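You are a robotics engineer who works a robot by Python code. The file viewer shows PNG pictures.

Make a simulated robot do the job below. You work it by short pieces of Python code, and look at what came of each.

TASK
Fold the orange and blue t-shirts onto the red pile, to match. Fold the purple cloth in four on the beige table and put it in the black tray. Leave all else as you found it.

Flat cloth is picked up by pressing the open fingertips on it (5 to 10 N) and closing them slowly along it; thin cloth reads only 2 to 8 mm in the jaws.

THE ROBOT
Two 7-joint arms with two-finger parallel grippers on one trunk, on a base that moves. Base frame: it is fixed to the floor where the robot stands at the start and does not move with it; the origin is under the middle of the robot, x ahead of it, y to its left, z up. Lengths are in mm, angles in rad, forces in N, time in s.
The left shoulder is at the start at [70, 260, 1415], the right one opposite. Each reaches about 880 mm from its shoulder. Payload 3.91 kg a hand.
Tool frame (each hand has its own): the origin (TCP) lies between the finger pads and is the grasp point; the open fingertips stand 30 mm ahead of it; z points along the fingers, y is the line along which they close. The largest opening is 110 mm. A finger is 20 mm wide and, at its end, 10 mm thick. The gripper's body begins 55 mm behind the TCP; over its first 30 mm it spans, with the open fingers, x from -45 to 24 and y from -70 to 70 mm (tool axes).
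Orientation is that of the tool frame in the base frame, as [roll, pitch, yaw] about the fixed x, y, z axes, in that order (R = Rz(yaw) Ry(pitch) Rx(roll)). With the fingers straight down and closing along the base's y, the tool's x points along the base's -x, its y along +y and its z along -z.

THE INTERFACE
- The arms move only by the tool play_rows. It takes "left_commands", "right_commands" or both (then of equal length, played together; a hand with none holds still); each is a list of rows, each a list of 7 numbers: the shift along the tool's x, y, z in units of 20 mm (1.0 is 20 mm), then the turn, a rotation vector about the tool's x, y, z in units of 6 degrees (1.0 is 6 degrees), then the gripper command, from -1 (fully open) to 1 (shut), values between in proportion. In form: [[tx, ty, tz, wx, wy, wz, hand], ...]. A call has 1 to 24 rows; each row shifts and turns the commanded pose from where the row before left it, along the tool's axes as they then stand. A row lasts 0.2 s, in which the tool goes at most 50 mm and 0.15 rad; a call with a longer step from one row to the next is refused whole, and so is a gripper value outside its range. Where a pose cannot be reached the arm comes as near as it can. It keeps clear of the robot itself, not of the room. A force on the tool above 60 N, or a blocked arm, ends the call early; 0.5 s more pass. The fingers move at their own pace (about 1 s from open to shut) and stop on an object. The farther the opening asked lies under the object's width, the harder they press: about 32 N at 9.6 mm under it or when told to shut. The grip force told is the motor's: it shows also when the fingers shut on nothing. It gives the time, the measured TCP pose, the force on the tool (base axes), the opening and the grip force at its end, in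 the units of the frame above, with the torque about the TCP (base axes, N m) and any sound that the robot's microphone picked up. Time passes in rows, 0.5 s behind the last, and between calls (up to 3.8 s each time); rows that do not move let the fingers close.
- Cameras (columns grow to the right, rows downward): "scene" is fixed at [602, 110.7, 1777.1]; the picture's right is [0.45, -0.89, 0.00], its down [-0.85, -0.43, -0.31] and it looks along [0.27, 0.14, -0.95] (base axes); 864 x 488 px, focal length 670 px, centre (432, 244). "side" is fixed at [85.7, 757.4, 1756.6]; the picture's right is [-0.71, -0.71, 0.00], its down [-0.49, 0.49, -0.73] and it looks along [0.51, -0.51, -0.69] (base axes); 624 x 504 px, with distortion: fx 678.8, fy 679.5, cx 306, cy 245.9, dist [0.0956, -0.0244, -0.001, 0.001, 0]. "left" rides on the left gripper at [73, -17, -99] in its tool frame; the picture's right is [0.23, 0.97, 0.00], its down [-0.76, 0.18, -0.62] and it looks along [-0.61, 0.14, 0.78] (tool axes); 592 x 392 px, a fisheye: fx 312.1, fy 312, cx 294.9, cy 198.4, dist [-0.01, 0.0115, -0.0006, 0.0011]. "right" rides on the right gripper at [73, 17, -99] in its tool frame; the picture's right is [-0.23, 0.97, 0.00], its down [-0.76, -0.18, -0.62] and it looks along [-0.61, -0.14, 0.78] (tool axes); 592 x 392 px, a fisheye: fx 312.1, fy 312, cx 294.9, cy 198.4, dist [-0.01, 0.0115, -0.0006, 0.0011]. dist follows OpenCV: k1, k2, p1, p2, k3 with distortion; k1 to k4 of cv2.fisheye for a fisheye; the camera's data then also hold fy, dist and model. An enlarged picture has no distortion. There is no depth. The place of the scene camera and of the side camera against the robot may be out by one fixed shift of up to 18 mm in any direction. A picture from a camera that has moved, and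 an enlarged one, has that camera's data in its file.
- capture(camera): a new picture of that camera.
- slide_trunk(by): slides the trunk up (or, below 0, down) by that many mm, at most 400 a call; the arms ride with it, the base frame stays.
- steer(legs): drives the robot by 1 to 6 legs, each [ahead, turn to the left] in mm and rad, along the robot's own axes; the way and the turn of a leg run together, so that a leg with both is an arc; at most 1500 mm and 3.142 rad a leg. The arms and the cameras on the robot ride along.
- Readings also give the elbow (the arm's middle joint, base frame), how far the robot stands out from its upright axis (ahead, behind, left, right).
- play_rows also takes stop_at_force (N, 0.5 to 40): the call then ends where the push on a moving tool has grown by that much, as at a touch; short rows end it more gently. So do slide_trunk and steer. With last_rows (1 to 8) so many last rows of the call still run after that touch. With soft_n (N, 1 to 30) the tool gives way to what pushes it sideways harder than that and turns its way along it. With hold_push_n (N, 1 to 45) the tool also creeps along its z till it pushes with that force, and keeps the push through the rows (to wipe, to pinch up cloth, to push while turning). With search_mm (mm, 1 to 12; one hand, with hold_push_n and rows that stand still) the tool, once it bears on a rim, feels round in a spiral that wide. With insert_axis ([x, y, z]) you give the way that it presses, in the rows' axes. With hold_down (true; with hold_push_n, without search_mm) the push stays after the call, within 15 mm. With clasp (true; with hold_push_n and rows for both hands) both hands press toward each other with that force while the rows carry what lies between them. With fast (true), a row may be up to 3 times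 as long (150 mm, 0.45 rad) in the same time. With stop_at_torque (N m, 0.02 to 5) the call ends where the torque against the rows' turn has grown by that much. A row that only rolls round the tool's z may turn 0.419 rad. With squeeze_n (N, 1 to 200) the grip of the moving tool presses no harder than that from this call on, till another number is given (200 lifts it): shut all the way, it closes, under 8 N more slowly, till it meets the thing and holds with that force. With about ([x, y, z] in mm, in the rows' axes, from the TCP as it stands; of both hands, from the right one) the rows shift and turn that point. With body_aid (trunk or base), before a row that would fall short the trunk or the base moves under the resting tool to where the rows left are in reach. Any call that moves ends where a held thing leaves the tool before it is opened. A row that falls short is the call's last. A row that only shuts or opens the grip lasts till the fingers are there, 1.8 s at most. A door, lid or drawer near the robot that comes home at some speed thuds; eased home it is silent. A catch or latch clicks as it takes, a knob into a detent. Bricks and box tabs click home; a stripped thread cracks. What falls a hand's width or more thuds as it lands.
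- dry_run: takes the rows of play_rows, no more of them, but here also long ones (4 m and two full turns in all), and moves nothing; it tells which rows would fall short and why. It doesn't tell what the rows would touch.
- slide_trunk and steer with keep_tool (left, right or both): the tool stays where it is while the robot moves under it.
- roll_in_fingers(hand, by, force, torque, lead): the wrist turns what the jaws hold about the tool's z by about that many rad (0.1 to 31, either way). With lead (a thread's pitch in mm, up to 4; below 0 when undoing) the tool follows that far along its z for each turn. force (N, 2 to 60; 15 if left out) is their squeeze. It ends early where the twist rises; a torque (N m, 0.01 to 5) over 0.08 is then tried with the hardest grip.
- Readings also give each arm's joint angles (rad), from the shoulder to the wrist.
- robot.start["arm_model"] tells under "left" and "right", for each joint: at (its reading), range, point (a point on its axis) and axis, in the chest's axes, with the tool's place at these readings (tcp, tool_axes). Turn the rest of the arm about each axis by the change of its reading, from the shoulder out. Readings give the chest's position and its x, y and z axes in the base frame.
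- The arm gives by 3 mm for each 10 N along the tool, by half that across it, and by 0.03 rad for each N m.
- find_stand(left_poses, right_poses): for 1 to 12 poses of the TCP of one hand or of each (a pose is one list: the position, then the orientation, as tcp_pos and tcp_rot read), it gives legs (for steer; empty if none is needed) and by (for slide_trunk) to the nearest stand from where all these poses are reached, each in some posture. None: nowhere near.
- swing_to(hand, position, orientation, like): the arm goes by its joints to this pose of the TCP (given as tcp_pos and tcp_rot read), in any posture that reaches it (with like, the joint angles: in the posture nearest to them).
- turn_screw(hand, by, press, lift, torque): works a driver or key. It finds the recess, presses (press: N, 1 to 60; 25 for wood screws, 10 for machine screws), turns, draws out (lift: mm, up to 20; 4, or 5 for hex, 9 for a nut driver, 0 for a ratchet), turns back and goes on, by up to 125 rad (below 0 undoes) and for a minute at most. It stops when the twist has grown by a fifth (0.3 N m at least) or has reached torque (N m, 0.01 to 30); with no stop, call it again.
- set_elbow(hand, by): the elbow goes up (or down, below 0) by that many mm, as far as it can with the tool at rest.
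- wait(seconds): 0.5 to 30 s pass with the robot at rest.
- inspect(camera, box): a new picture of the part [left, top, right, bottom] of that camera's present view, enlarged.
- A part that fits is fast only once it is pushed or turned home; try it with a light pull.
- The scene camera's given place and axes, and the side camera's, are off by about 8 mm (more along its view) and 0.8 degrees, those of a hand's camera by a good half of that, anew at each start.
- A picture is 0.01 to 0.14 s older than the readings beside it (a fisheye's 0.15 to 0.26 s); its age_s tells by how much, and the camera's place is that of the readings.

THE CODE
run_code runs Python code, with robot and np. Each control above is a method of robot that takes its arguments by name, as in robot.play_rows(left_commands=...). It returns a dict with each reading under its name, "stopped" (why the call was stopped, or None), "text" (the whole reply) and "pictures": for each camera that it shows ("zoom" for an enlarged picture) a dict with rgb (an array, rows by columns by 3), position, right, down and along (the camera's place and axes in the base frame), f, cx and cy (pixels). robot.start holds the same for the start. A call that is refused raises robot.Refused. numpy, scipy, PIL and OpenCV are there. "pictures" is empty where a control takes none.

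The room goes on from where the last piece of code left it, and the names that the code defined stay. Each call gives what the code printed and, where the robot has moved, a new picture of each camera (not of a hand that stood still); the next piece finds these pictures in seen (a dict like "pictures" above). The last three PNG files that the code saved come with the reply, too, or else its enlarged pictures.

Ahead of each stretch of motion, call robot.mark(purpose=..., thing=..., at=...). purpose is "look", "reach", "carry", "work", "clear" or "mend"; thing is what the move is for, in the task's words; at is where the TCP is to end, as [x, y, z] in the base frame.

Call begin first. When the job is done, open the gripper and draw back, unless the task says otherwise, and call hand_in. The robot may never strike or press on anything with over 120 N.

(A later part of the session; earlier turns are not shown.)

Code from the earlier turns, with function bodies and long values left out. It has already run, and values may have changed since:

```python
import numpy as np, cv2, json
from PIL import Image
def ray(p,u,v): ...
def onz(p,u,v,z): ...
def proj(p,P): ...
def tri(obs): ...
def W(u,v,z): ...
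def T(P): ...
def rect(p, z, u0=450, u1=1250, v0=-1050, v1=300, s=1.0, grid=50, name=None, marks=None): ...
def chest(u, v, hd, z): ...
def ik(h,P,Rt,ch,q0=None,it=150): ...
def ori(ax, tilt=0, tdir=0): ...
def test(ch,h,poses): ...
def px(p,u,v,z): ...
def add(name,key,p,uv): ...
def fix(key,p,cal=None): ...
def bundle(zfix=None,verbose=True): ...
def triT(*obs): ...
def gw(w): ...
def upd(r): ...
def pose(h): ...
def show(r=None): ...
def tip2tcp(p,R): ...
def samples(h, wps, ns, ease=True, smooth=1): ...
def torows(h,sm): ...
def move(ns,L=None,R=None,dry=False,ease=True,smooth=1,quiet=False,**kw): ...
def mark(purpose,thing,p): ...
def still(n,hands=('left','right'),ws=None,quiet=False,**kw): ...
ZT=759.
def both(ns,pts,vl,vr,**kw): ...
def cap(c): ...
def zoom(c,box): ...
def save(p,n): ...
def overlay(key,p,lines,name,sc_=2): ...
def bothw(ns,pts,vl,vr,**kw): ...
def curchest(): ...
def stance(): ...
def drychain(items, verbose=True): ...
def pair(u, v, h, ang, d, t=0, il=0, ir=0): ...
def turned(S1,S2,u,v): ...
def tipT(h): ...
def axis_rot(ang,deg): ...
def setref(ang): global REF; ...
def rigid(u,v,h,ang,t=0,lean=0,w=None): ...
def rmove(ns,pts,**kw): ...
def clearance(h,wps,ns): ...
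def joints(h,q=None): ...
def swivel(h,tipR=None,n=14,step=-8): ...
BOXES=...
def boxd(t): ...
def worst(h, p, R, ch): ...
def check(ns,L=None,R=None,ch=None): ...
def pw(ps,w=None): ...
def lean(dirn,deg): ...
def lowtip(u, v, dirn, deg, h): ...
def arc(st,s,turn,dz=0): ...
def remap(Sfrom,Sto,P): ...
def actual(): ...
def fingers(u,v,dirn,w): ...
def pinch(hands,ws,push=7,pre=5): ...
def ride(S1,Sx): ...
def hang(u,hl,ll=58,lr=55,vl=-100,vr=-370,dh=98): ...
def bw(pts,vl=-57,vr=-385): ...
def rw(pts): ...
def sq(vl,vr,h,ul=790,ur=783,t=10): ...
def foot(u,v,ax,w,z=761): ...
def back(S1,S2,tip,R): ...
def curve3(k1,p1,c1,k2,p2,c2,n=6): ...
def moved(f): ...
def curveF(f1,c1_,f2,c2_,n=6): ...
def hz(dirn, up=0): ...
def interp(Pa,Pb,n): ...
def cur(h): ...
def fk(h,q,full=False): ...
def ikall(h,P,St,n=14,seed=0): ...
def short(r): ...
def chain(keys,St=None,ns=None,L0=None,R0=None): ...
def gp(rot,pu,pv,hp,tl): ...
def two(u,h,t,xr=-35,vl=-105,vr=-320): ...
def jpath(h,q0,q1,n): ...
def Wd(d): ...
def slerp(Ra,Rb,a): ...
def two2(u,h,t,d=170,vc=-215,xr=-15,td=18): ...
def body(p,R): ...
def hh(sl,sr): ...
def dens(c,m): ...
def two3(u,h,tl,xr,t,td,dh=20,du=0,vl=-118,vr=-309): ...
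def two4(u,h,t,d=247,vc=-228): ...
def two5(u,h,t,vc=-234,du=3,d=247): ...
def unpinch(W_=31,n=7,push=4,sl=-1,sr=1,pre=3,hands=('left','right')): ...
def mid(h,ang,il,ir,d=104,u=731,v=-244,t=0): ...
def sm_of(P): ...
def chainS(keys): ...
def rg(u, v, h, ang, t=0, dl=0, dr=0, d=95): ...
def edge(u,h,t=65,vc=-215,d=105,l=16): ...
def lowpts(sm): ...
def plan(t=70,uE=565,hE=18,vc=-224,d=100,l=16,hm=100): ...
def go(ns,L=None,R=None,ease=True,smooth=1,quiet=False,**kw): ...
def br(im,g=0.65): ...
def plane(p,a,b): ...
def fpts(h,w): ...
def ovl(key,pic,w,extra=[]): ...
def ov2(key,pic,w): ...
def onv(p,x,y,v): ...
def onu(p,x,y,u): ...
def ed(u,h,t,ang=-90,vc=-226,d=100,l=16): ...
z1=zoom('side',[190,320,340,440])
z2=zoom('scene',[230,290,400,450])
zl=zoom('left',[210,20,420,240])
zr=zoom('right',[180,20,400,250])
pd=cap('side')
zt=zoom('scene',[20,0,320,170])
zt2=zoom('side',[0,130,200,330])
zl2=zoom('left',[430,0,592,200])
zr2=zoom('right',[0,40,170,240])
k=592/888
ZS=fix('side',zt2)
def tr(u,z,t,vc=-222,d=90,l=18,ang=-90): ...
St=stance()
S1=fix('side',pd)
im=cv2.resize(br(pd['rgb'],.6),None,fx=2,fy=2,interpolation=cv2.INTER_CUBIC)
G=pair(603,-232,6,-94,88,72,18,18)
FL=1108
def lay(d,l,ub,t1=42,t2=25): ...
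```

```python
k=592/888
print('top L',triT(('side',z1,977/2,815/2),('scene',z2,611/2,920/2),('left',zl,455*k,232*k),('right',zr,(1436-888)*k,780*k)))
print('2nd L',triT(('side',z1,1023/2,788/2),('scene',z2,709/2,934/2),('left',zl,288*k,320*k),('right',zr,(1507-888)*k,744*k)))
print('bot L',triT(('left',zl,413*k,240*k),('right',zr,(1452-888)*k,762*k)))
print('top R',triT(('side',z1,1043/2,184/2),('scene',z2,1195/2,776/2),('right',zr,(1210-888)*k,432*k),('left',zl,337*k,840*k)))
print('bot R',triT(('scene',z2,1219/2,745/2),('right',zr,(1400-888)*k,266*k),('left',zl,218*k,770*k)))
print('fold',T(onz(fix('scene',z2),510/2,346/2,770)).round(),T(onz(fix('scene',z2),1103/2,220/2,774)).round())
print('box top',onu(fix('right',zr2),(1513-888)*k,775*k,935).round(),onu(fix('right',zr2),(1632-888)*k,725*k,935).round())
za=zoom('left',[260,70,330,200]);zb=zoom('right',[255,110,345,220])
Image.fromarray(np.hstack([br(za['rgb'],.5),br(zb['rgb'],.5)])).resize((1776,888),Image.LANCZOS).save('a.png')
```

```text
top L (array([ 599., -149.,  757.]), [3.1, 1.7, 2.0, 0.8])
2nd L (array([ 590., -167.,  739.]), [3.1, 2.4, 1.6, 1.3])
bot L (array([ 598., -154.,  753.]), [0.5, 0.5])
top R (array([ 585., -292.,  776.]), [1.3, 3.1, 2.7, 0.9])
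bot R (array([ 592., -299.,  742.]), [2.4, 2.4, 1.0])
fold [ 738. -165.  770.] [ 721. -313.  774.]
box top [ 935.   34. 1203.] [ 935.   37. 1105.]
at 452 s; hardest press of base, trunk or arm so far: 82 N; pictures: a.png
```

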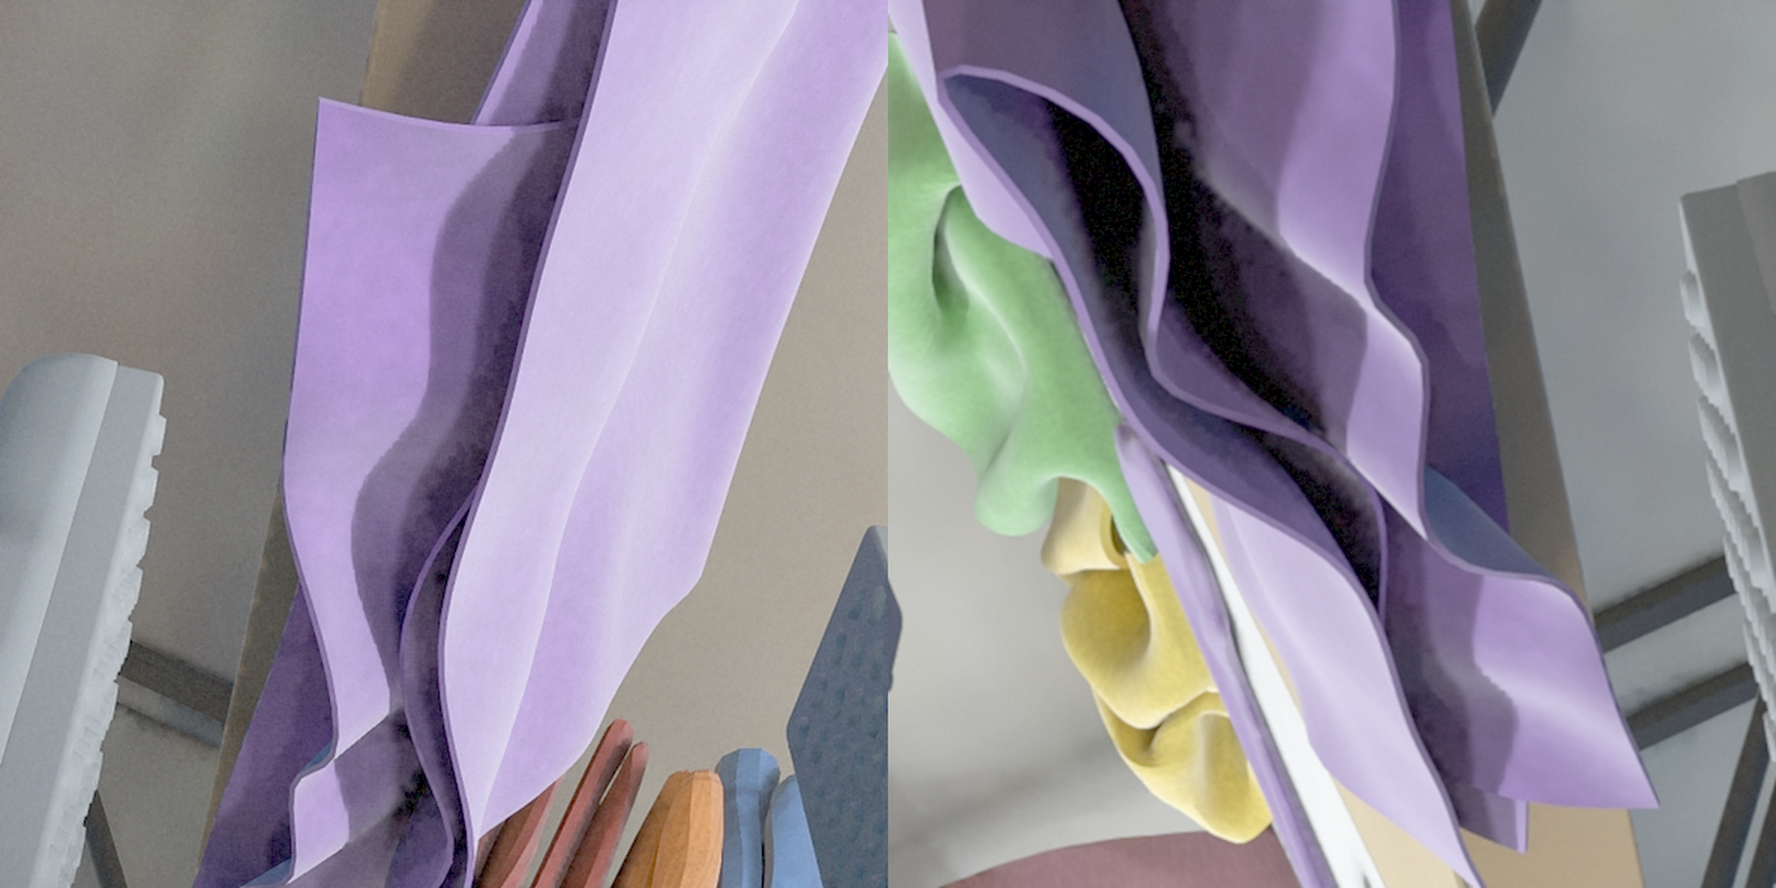

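```python
def tq(u,z,t,vc=-222,ang=-90,off=3,d=92,l=24):
    P=pair(u,vc,z-ZT,ang,d,t,l,l);a=np.deg2rad(ang+90);tt=np.deg2rad(t)
    f=np.array([np.cos(a)*np.sin(tt),np.sin(a)*np.sin(tt),-np.cos(tt)])
    return (tuple(np.array(P[0][0])-off*f),P[0][1]),(tuple(np.array(P[1][0])+off*f),P[1][1])
A=tq(574,759,86,-228,-95,3);B=tq(606,759,88,-231,-96,5.3);C=tq(604,765,88,-231,-96,3.3)
print(np.round([B[0][0],B[1][0],C[0][0],C[1][0]],1))
L=[(A[0][0],A[0][1],56),(B[0][0],B[0][1],56),(C[0][0],C[0][1],18),(C[0][0],C[0][1],0)]
R=[(A[1][0],A[1][1],56),(B[1][0],B[1][1],56),(C[1][0],C[1][1],18),(C[1][0],C[1][1],0)]
ns=[5,5,6,4]
move(ns,L,R,dry=True,smooth=0);check(ns,L,R)
S=(380,St[1],St[2],1423)
chainS([(St,C,2),(St,tq(650,1000,68,-228),3),(St,tq(770,1325,55),7),(S,tq(1160,FL+150,42),4),(S,tq(1125,FL+105,38),2),(S,tq(1030,FL+26,25),4),(S,tq(980,FL+110,30),2)])
```

```text
[[ 605.5 -184.7  759.2]
 [ 606.5 -277.3  758.8]
 [ 605.5 -184.9  765.1]
 [ 602.5 -277.1  764.9]]
left max step 6.2 0.075
right max step 6.7 0.056
left hand would fall short: row 7, 8, 9, 10 (row 7: the arm would meet the robot's body; short by 5.0 mm and 0.0 rad; the last pose is in reach with the trunk moved by -100.0 mm; with body_aid the robot looks for a place from which the rows are in reach)
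left worst-case elbow 438 (row 1 ) j5 475 (row 16 ) hand 461 (row 15 ) body over table -67
right worst-case elbow 184 (row 1 ) j5 370 (row 5 ) hand 447 (row 4 ) body over table -68
left hand would fall short: row 2, 10 (row 2: the arm is stretched; short by 6.0 mm and 0.052 rad; another posture of the arm reaches the last pose; w
     [84, 18, 14, -61] [69, 44, 8, -62] hh 41
at 452 s; hardest press of base, trunk or arm so far: 82 N; pictures: scene, side
```

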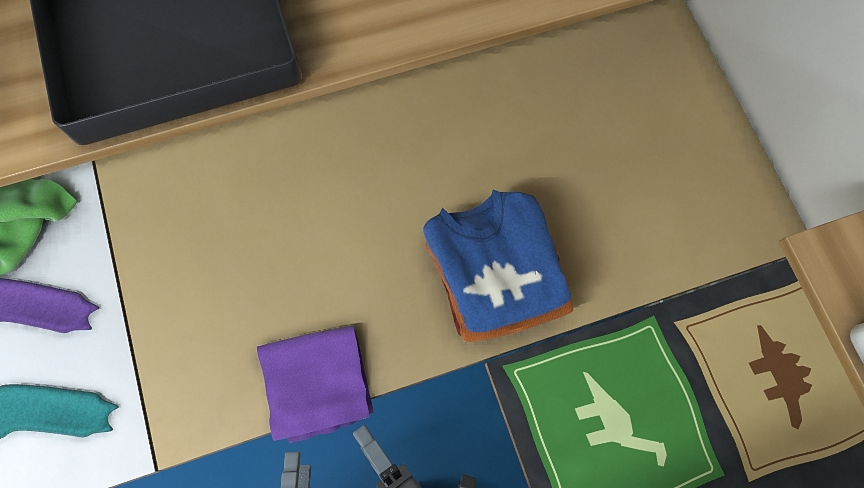

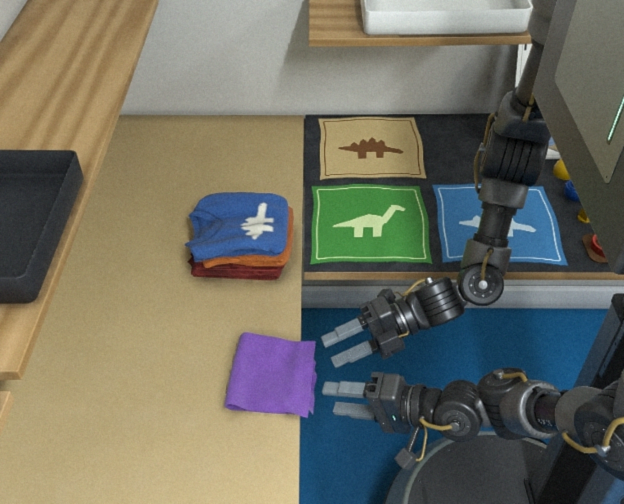

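```python
t=80
A=tq(574,760,78,-228,-95,3);B=tq(610,758,t,-231,-96,5.5);C=tq(605,765.5,t,-231,-96,3.4)
print(np.round([B[0][0],B[1][0],C[0][0],C[1][0]],1))
L=[(A[0][0],A[0][1],56),(B[0][0],B[0][1],56),(C[0][0],C[0][1],16),(C[0][0],C[0][1],0)]
R=[(A[1][0],A[1][1],56),(B[1][0],B[1][1],56),(C[1][0],C[1][1],16),(C[1][0],C[1][1],0)]
ns=[5,5,6,4]
move(ns,L,R,dry=True,smooth=0)
for P,w in((B,56),(C,16),(C,4)):
    for p,Q in P:
        pts=[T(W(*p)+Q@np.array([x,y,0])) for x in(-10,10) for y in(-w/2-10,-w/2,w/2,w/2+10)]
        lo=[q.round(1).tolist() for q in pts if q[2]<p[2]];print(w,max(lo),max(lo,key=lambda q:q[2]))
S=(380,St[1],St[2],1423)
for mid in(tq(650,1000,68,-228),tq(670,1000,60,-228),tq(680,950,65,-228)):
    chainS([(St,C,1),(St,mid,3),(St,tq(770,1325,55),8),(S,tq(1160,FL+150,42),4),(S,tq(1125,FL+105,38),2),(S,tq(1030,FL+26,25),4),(S,tq(980,FL+110,30),2)])
```

```text
[[ 609.4 -184.7  759. ]
 [ 610.6 -277.3  757. ]
 [ 606.5 -184.9  766.1]
 [ 603.5 -277.1  764.9]]
left max step 6.9 0.055
right max step 7.5 0.025
every row is in reach
56 [609.5, -175.5, 730.7] [599.6, -192.8, 732.1]
56 [608.8, -286.3, 728.8] [602.7, -267.3, 730.2]
16 [610.0, -176.1, 757.5] [600.2, -193.4, 758.9]
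16 [605.2, -286.5, 756.3] [599.1, -267.4, 757.7]
4 [611.1, -176.2, 763.4] [601.2, -193.5, 764.8]
4 [606.2, -286.6, 762.2] [600.1, -267.6, 763.6]
left hand would fall short: row 9 (row 9: the arm would meet the robot's body; short by 10.0 mm and 0.0 rad; another posture of the arm reaches the la
     [84, 18, 14, -50] [69, 44, 8, -51] hh 52
every row is in reach
     [84, 18, 14, -50] [74, 44, 8, -51] hh 52
every row is in reach
     [84, 18, 14, -50] [79, 44, 8, -51] hh 52
at 452 s; hardest press of base, trunk or arm so far: 82 N; pictures: scene, side
```

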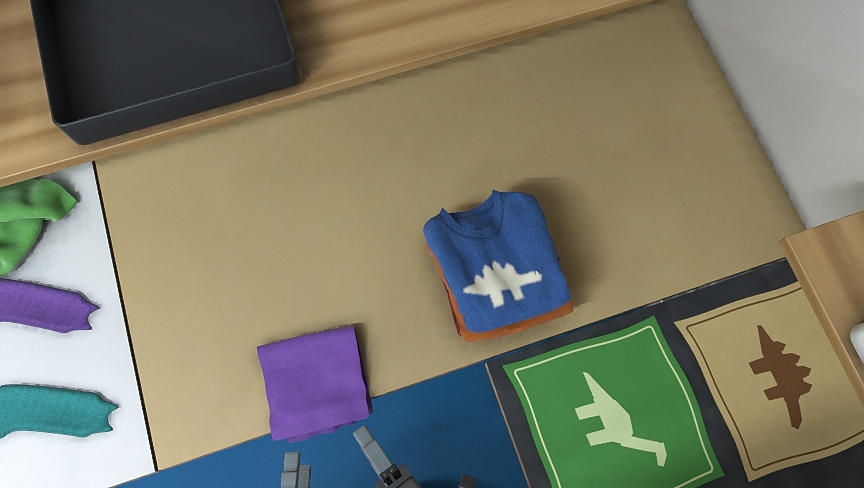

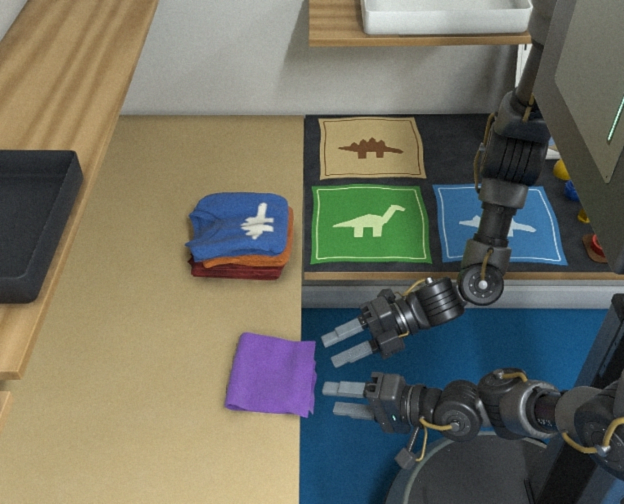

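```python
B=tq(609.3,758,t,-231,-96,5.5);C=tq(604.6,765.5,t,-231,-96,3.4)
L=[(A[0][0],A[0][1],56),(B[0][0],B[0][1],56),(C[0][0],C[0][1],16),(C[0][0],C[0][1],0)]
R=[(A[1][0],A[1][1],56),(B[1][0],B[1][1],56),(C[1][0],C[1][1],16),(C[1][0],C[1][1],0)]
mark('reach','purple cloth',C[0][0])
r=go([4,5,6,4],L,R,smooth=0)
zl=zoom('left',[260,70,380,190]);zr=zoom('right',[230,70,350,190])
Image.fromarray(np.hstack([br(zl['rgb'],.55),br(zr['rgb'],.55)])).resize((1776,888),Image.LANCZOS).save('a.png')
z1=zoom('side',[210,325,350,430]);Image.fromarray(br(z1['rgb'])).resize((1248,1006),Image.LANCZOS).save('b.png')
z2=zoom('scene',[230,310,400,460]);Image.fromarray(z2['rgb']).resize((1728,976),Image.LANCZOS).save('c.png')
```

```text
t 466.1 stopped None
  left tcp [ 580.7 -169.4  770.7] tip [ 606.2 -184.4  766. ] z [ 0.85 -0.5  -0.16] x [ 0.5   0.87 -0.07] F [ 0.3 -0.1 -0.4] w 3.1 gf 21.5 q [0.12, -0.05, -0.99, 0.55, 0.56, 0.62, -0.99] elb [ 284.   26. 1052.]
  right tcp [ 575.  -286.7  770. ] tip [ 603.2 -277.6  765.2] z [ 0.94  0.3  -0.16] x [ 0.3  -0.95 -0.07] F [-0.1  0.1 -0.1] w 3.4 gf 19.8 q [0.11, -0.02, -1.17, 0.47, 0.94, 0.46, -0.63] elb [ 273. -414. 1049.]
   ["left joints allow a turn about the tool's z of: [0.698, -5.411]", "right joints allow a turn about the tool's z of: [5.236, -0.873]", 'hardest press of base, trunk or arm so far: 82 N', 'stops so far: 2']
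at 466 s; hardest press of base, trunk or arm so far: 82 N; pictures: scene, right, left, side, a.png, b.png, c.png
```

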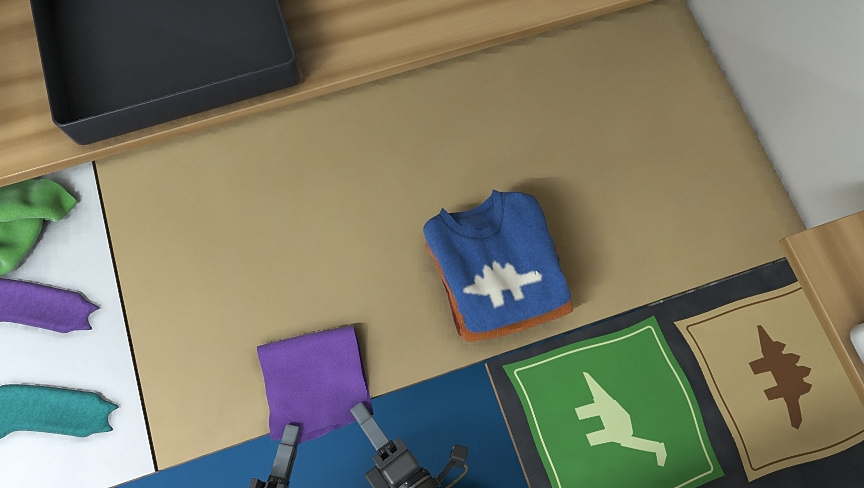

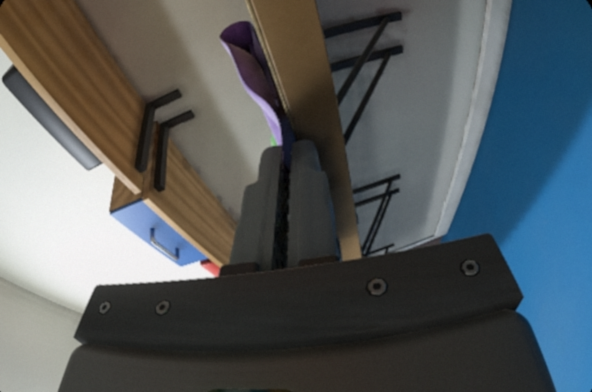

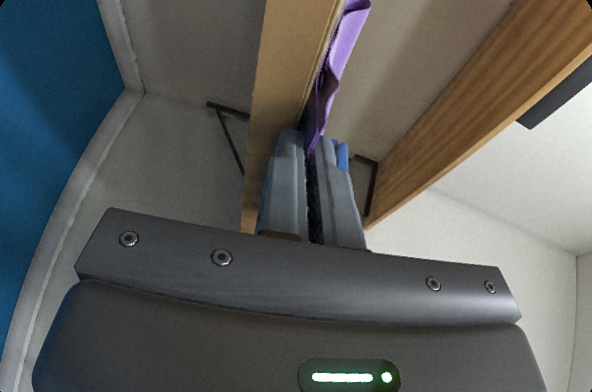

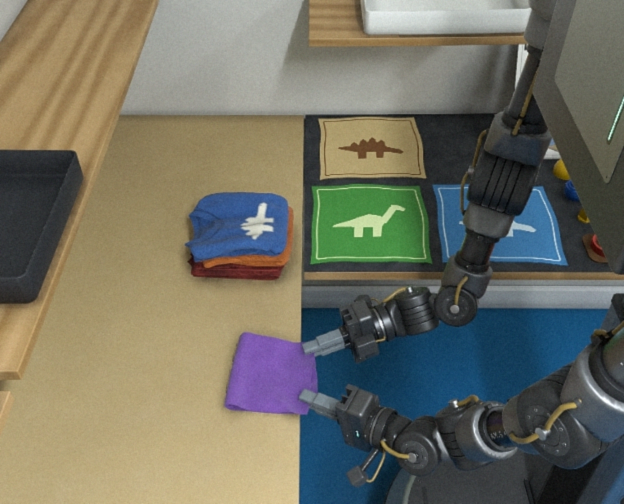

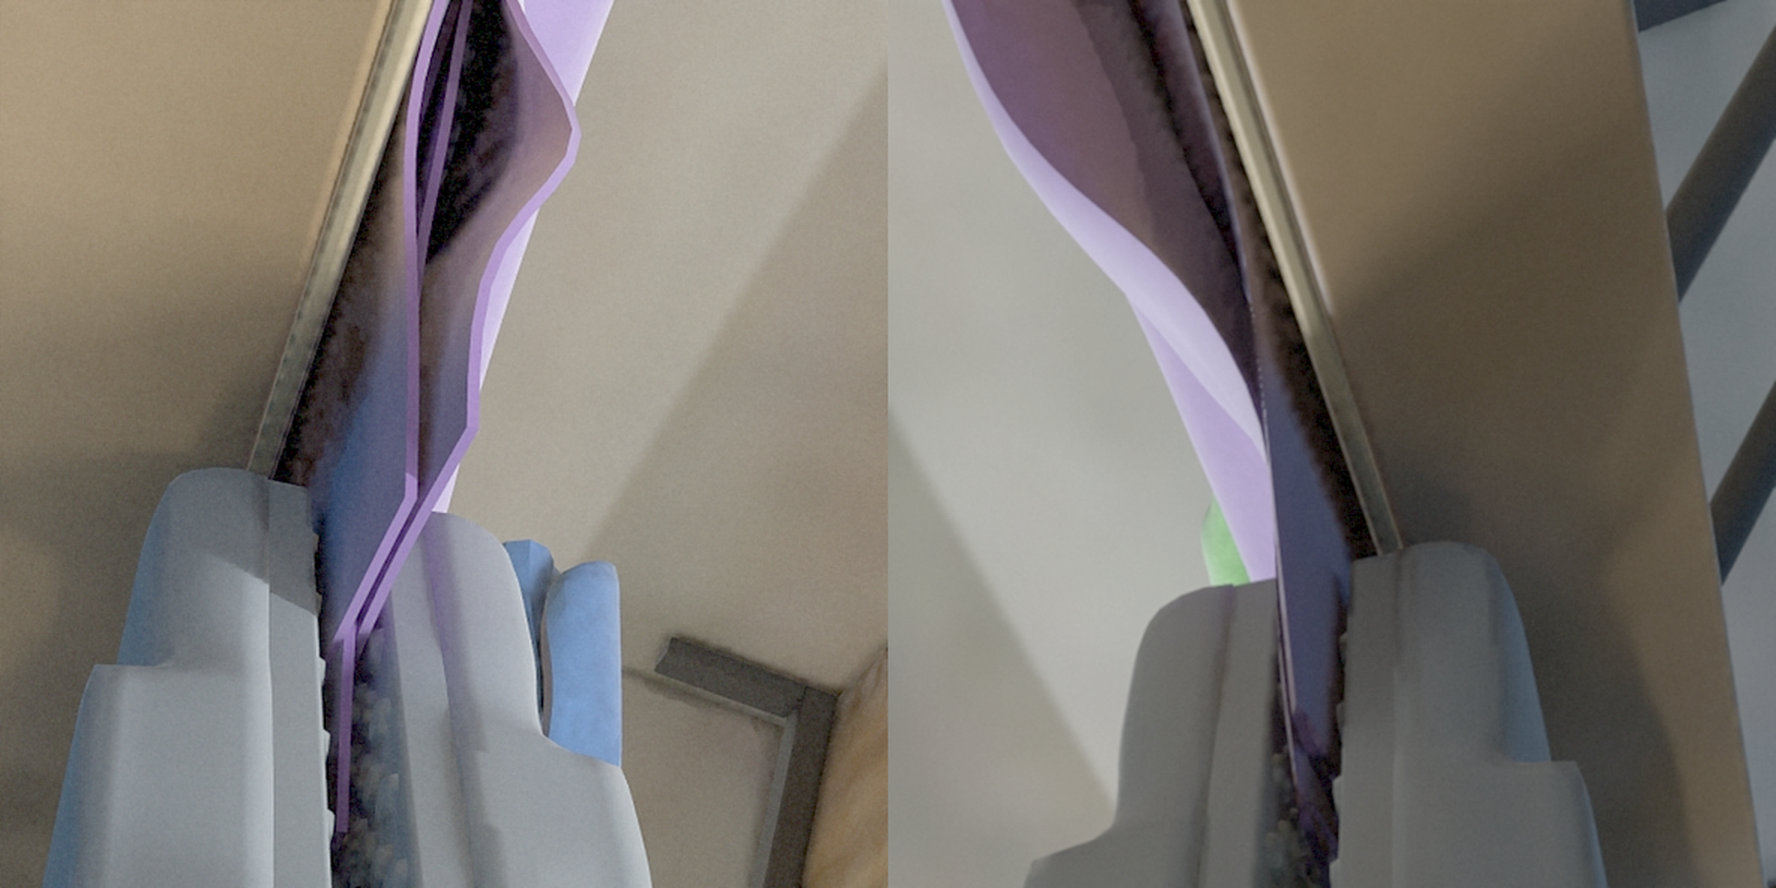

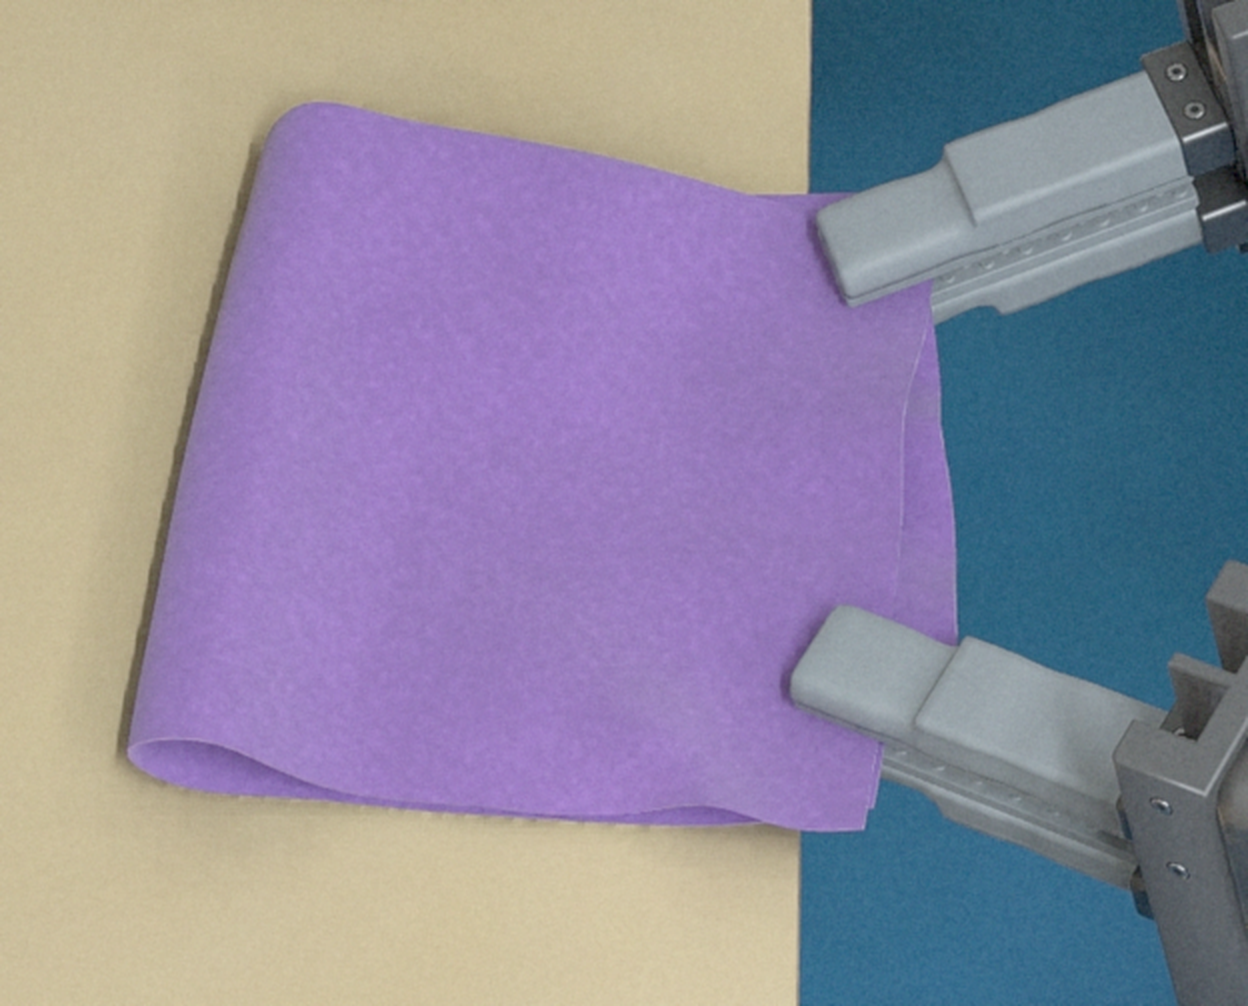

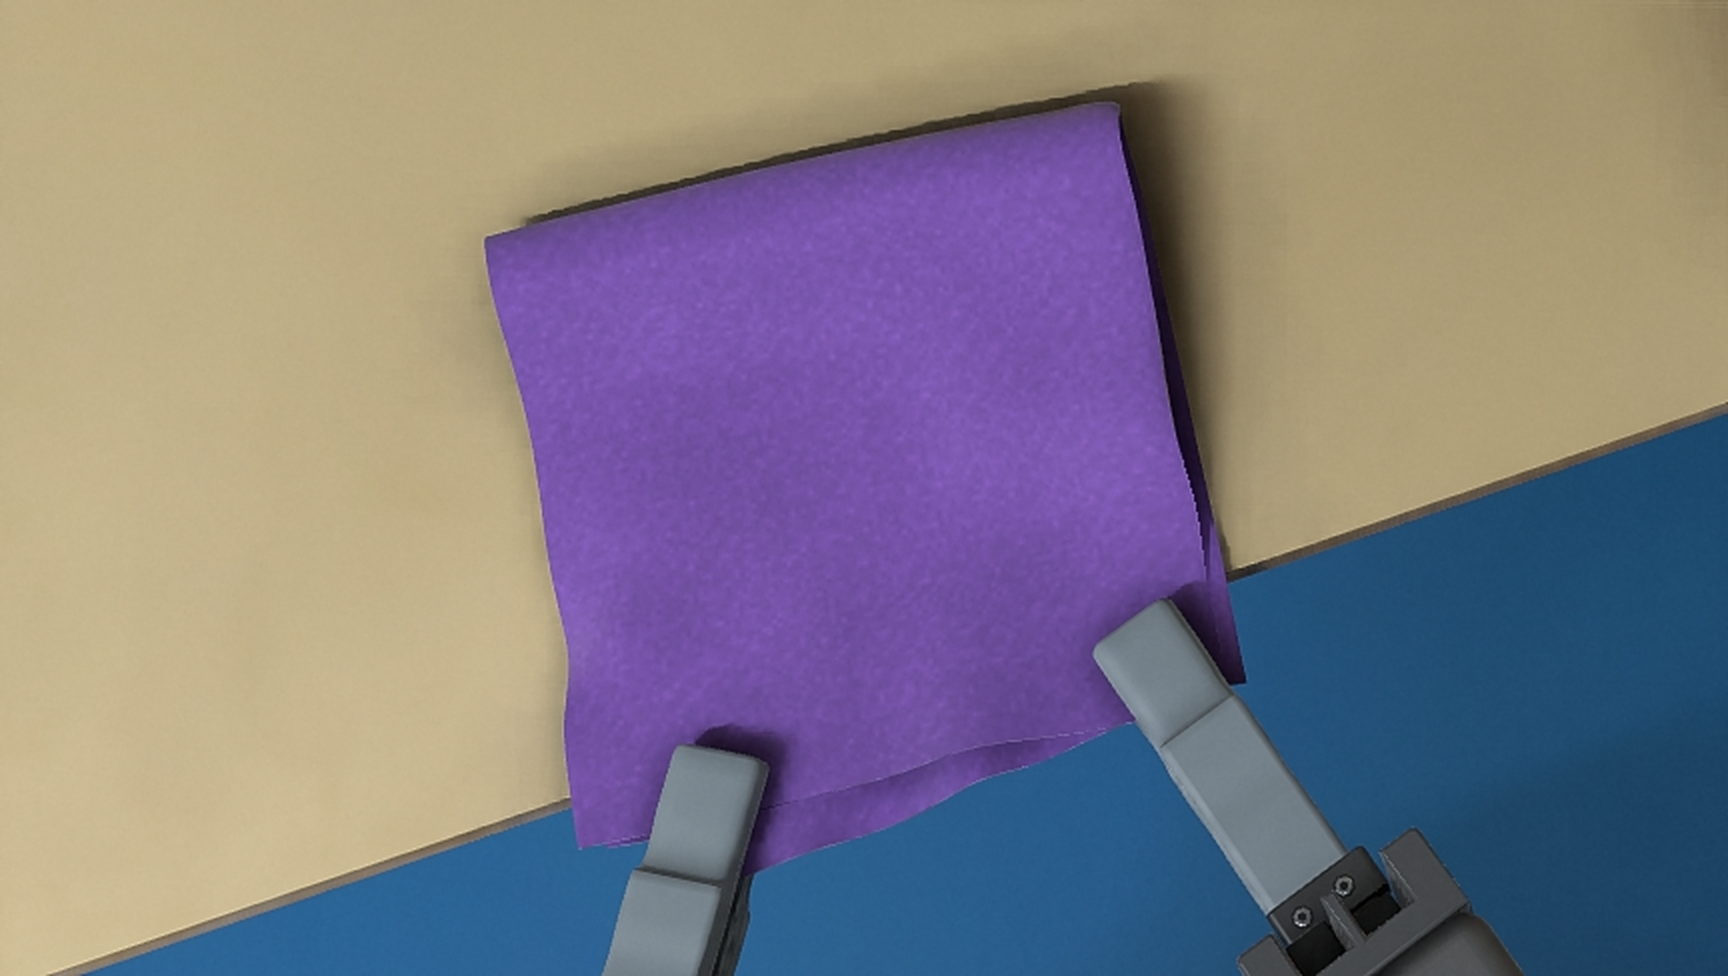

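```python
L,R=pw([tq(622,810,76,-230,-95,3.3),tq(682,950,65,-226,-91),tq(770,1325,55)]);ns=[4,6,14]
check(ns,L,R)
mark('carry','purple cloth',(1030,-176,FL+26))
r=go(ns,L,R)
zl=zoom('left',[120,20,380,280]);zr=zoom('right',[230,20,490,280])
Image.fromarray(np.hstack([br(zl['rgb'],.55),br(zr['rgb'],.55)])).resize((1776,888),Image.LANCZOS).save('a.png')
```

```text
left worst-case elbow 299 (row 10 ) j5 292 (row 22 ) hand 248 (row 19 ) body over table -42
right worst-case elbow 82 (row 12 ) j5 285 (row 12 ) hand 246 (row 16 ) body over table -43
t 472.3 stopped None
  left tcp [ 744.  -165.3 1342.8] tip [ 766.5 -177.4 1327.1] z [ 0.75 -0.4  -0.52] x [ 0.33  0.92 -0.23] F [0.1 0.1 0. ] w 3.1 gf 21.9 q [1.57, 0.34, -1.22, 2.0, -1.38, -0.77, 1.24] elb [ 589.  170. 1432.]
  right tcp [ 747.6 -278.  1338.9] tip [ 770.  -265.7 1323.3] z [ 0.75  0.41 -0.52] x [ 0.34 -0.91 -0.23] F [ 0.1 -0.1 -0.4] w 3.4 gf 19.1 q [1.56, 0.55, -1.24, 2.08, -1.23, -0.69, 1.09] elb [ 559. -621. 1429.]
   ["left joints allow a turn about the tool's z of: [4.363, -1.745]", "right joints allow a turn about the tool's z of: [1.92, -4.189]", 'hardest press of base, trunk or arm so far: 82 N', 'stops so far: 2']
at 473 s; hardest press of base, trunk or arm so far: 82 N; pictures: scene, right, left, side, a.png
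```

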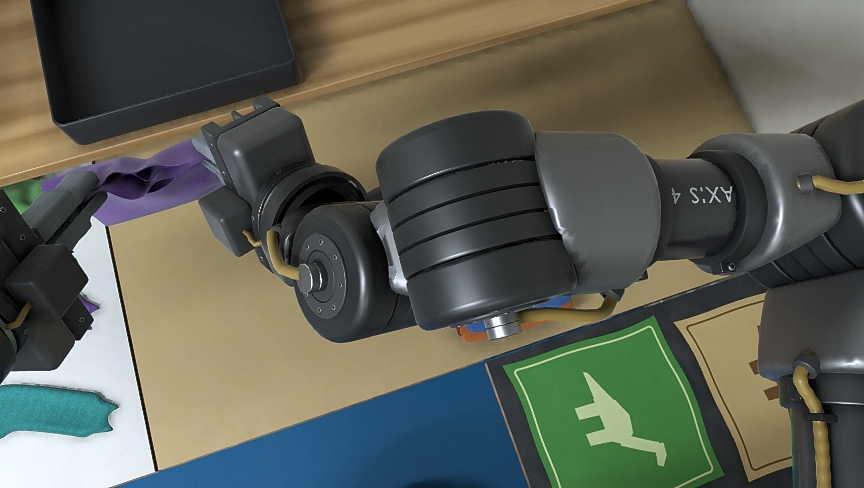

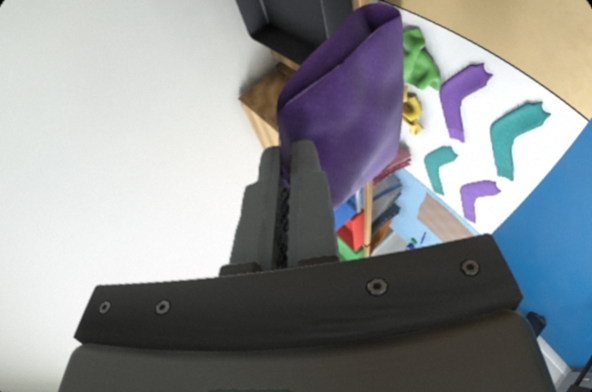

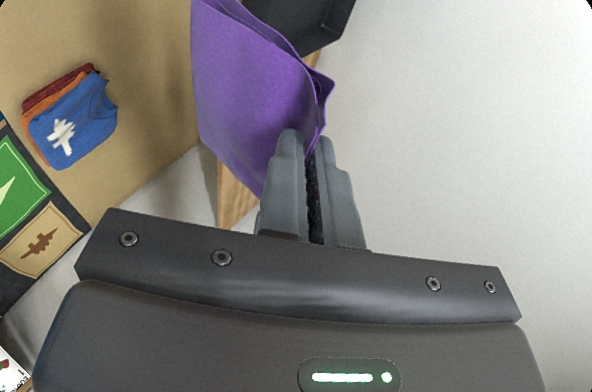

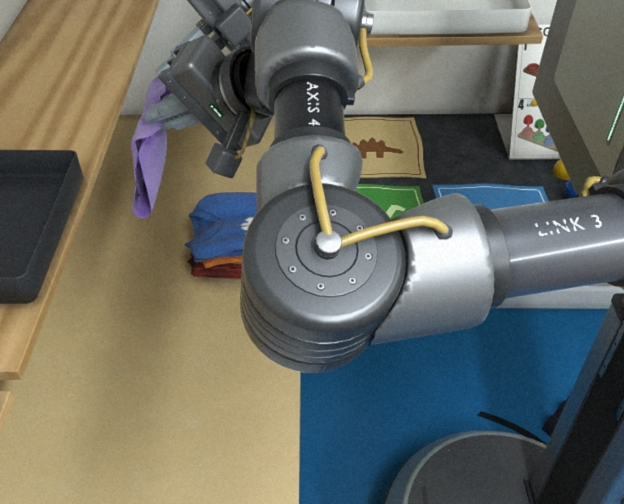

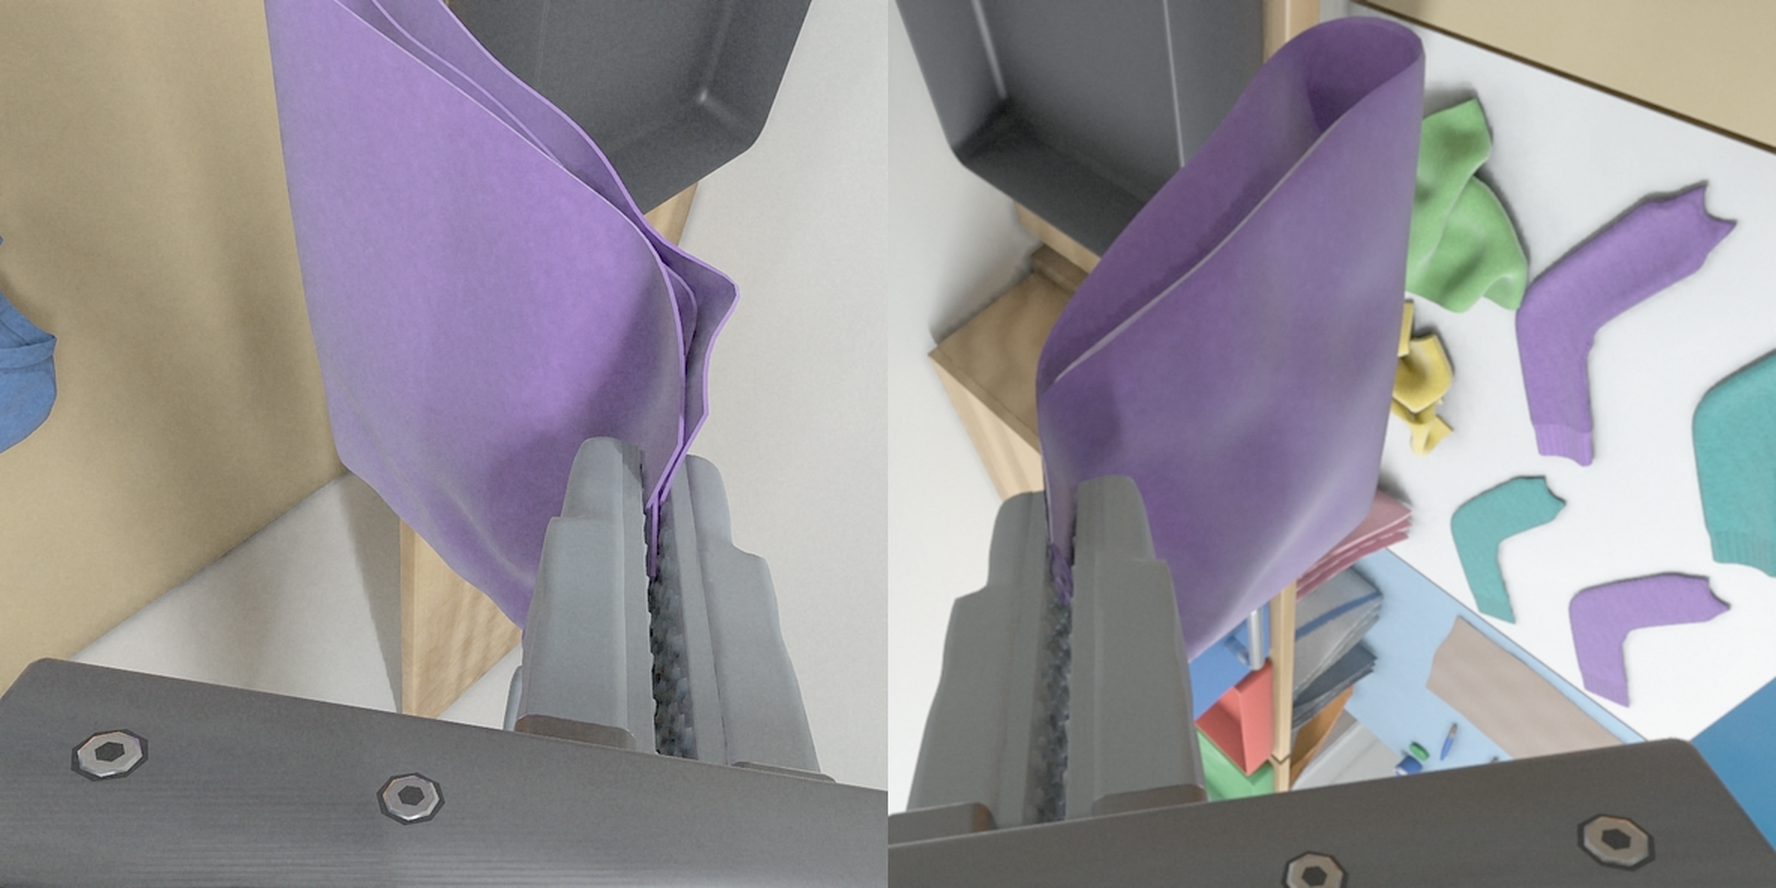

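```python
k=592/888;ZL=fix('left',zl);ZR=fix('right',zr)
print('far right rim',T(onz(ZL,757*k,143*k,1153)).round(),'floor corner',T(onz(ZL,705*k,100*k,1108)).round())
print('far left rim',T(onz(ZR,(957-888)*k,155*k,1153)).round(),'floor corner',T(onz(ZR,(1005-888)*k,98*k,1108)).round())
z1=zoom('side',[90,60,230,240]);Image.fromarray(br(z1['rgb'])).resize((1248,1006),Image.LANCZOS).save('b.png')
z2=zoom('scene',[20,110,260,250]);Image.fromarray(br(z2['rgb'])).resize((1728,976),Image.LANCZOS).save('c.png')
pd=cap('side');print('bottom left',onv(fix('side',pd),143,218,-148).round())
print(ride(stance(),(380,stance()[1],stance()[2],1423)),stance())
```

```text
far right rim [1155. -360. 1153.] floor corner [1160. -361. 1108.]
far left rim [1146.  -99. 1153.] floor corner [1151. -107. 1108.]
bottom left [ 800. -148. 1202.]
[([261, 337, 286], [995.0, -177.0, 1327.0], [922.0, -59.0, 1378.0]), ([357, 368, 302], [998.0, -266.0, 1323.0], [926.0, -385.0, 1374.0])] (np.float64(151.9), np.float64(-188.5), np.float64(-0.2), np.float64(1422.9))
at 473 s; hardest press of base, trunk or arm so far: 82 N; pictures: b.png, c.png
```

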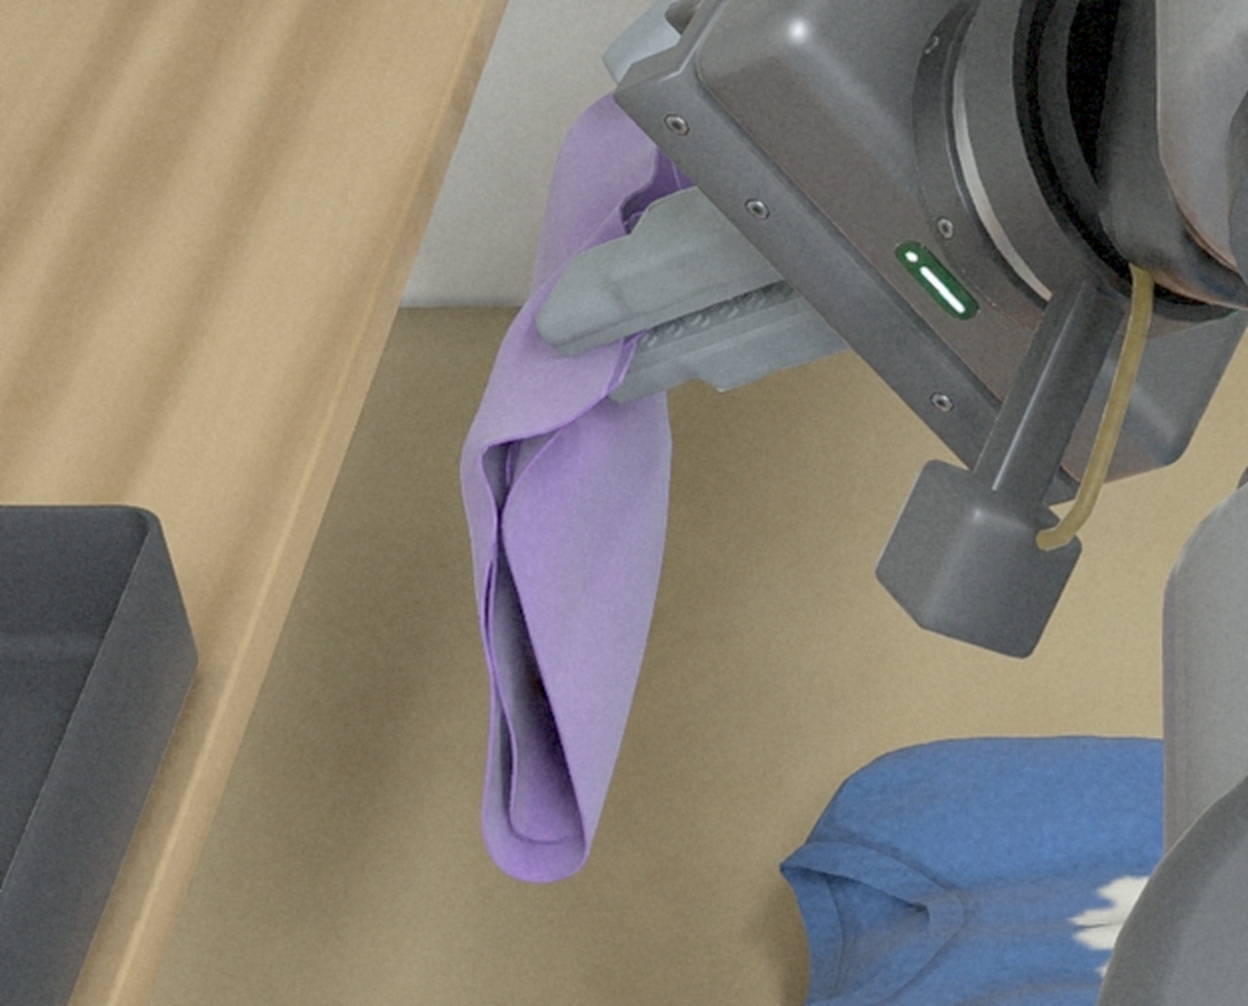

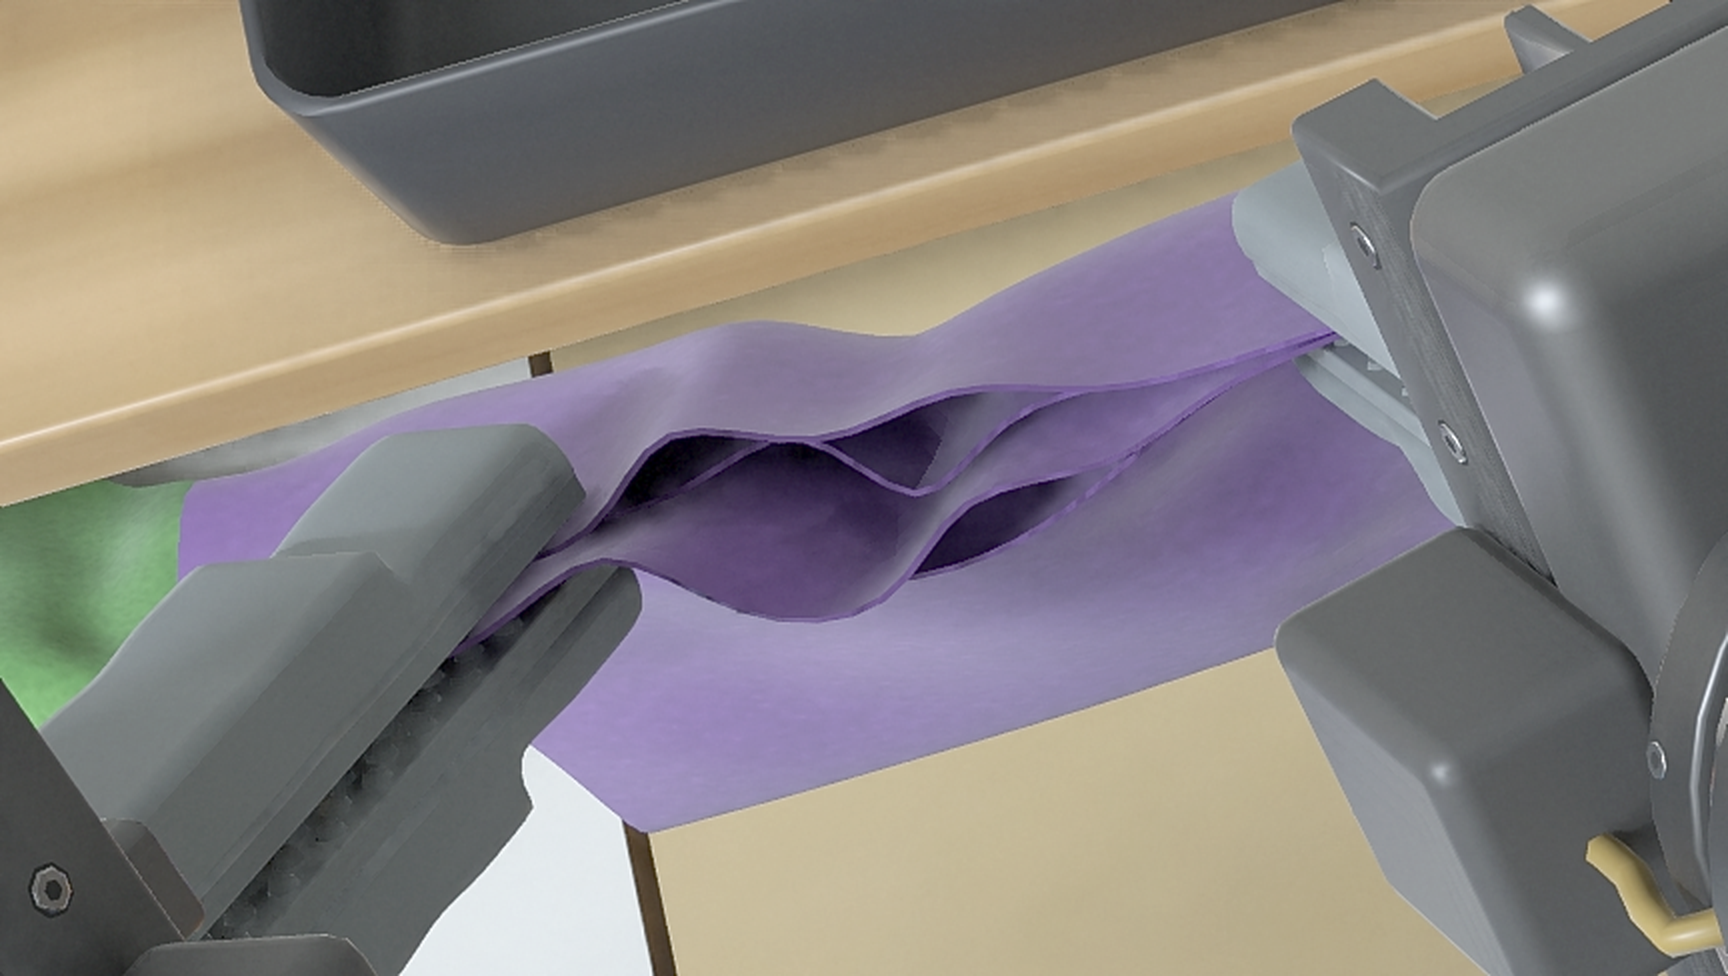

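```python
St=stance();S=(St[0]+220,St[1],St[2],St[3]);f=lambda u,z,t:tq(u,z,t,-226,-90,3,93)
chainS([(S,f(1098,1275,43),6),(S,f(1092,1232,40),2),(S,f(1065,1203,36),2),(S,f(1030,1166,30),3),(S,f(1002,1134,26),3),(S,f(985,1200,26),3),(S,f(880,1300,40),5)])
```

```text
every row is in reach
     [92, 24, 30, 408] [127, 55, 24, 403] hh 49
at 473 s; hardest press of base, trunk or arm so far: 82 N; pictures: scene, side
```

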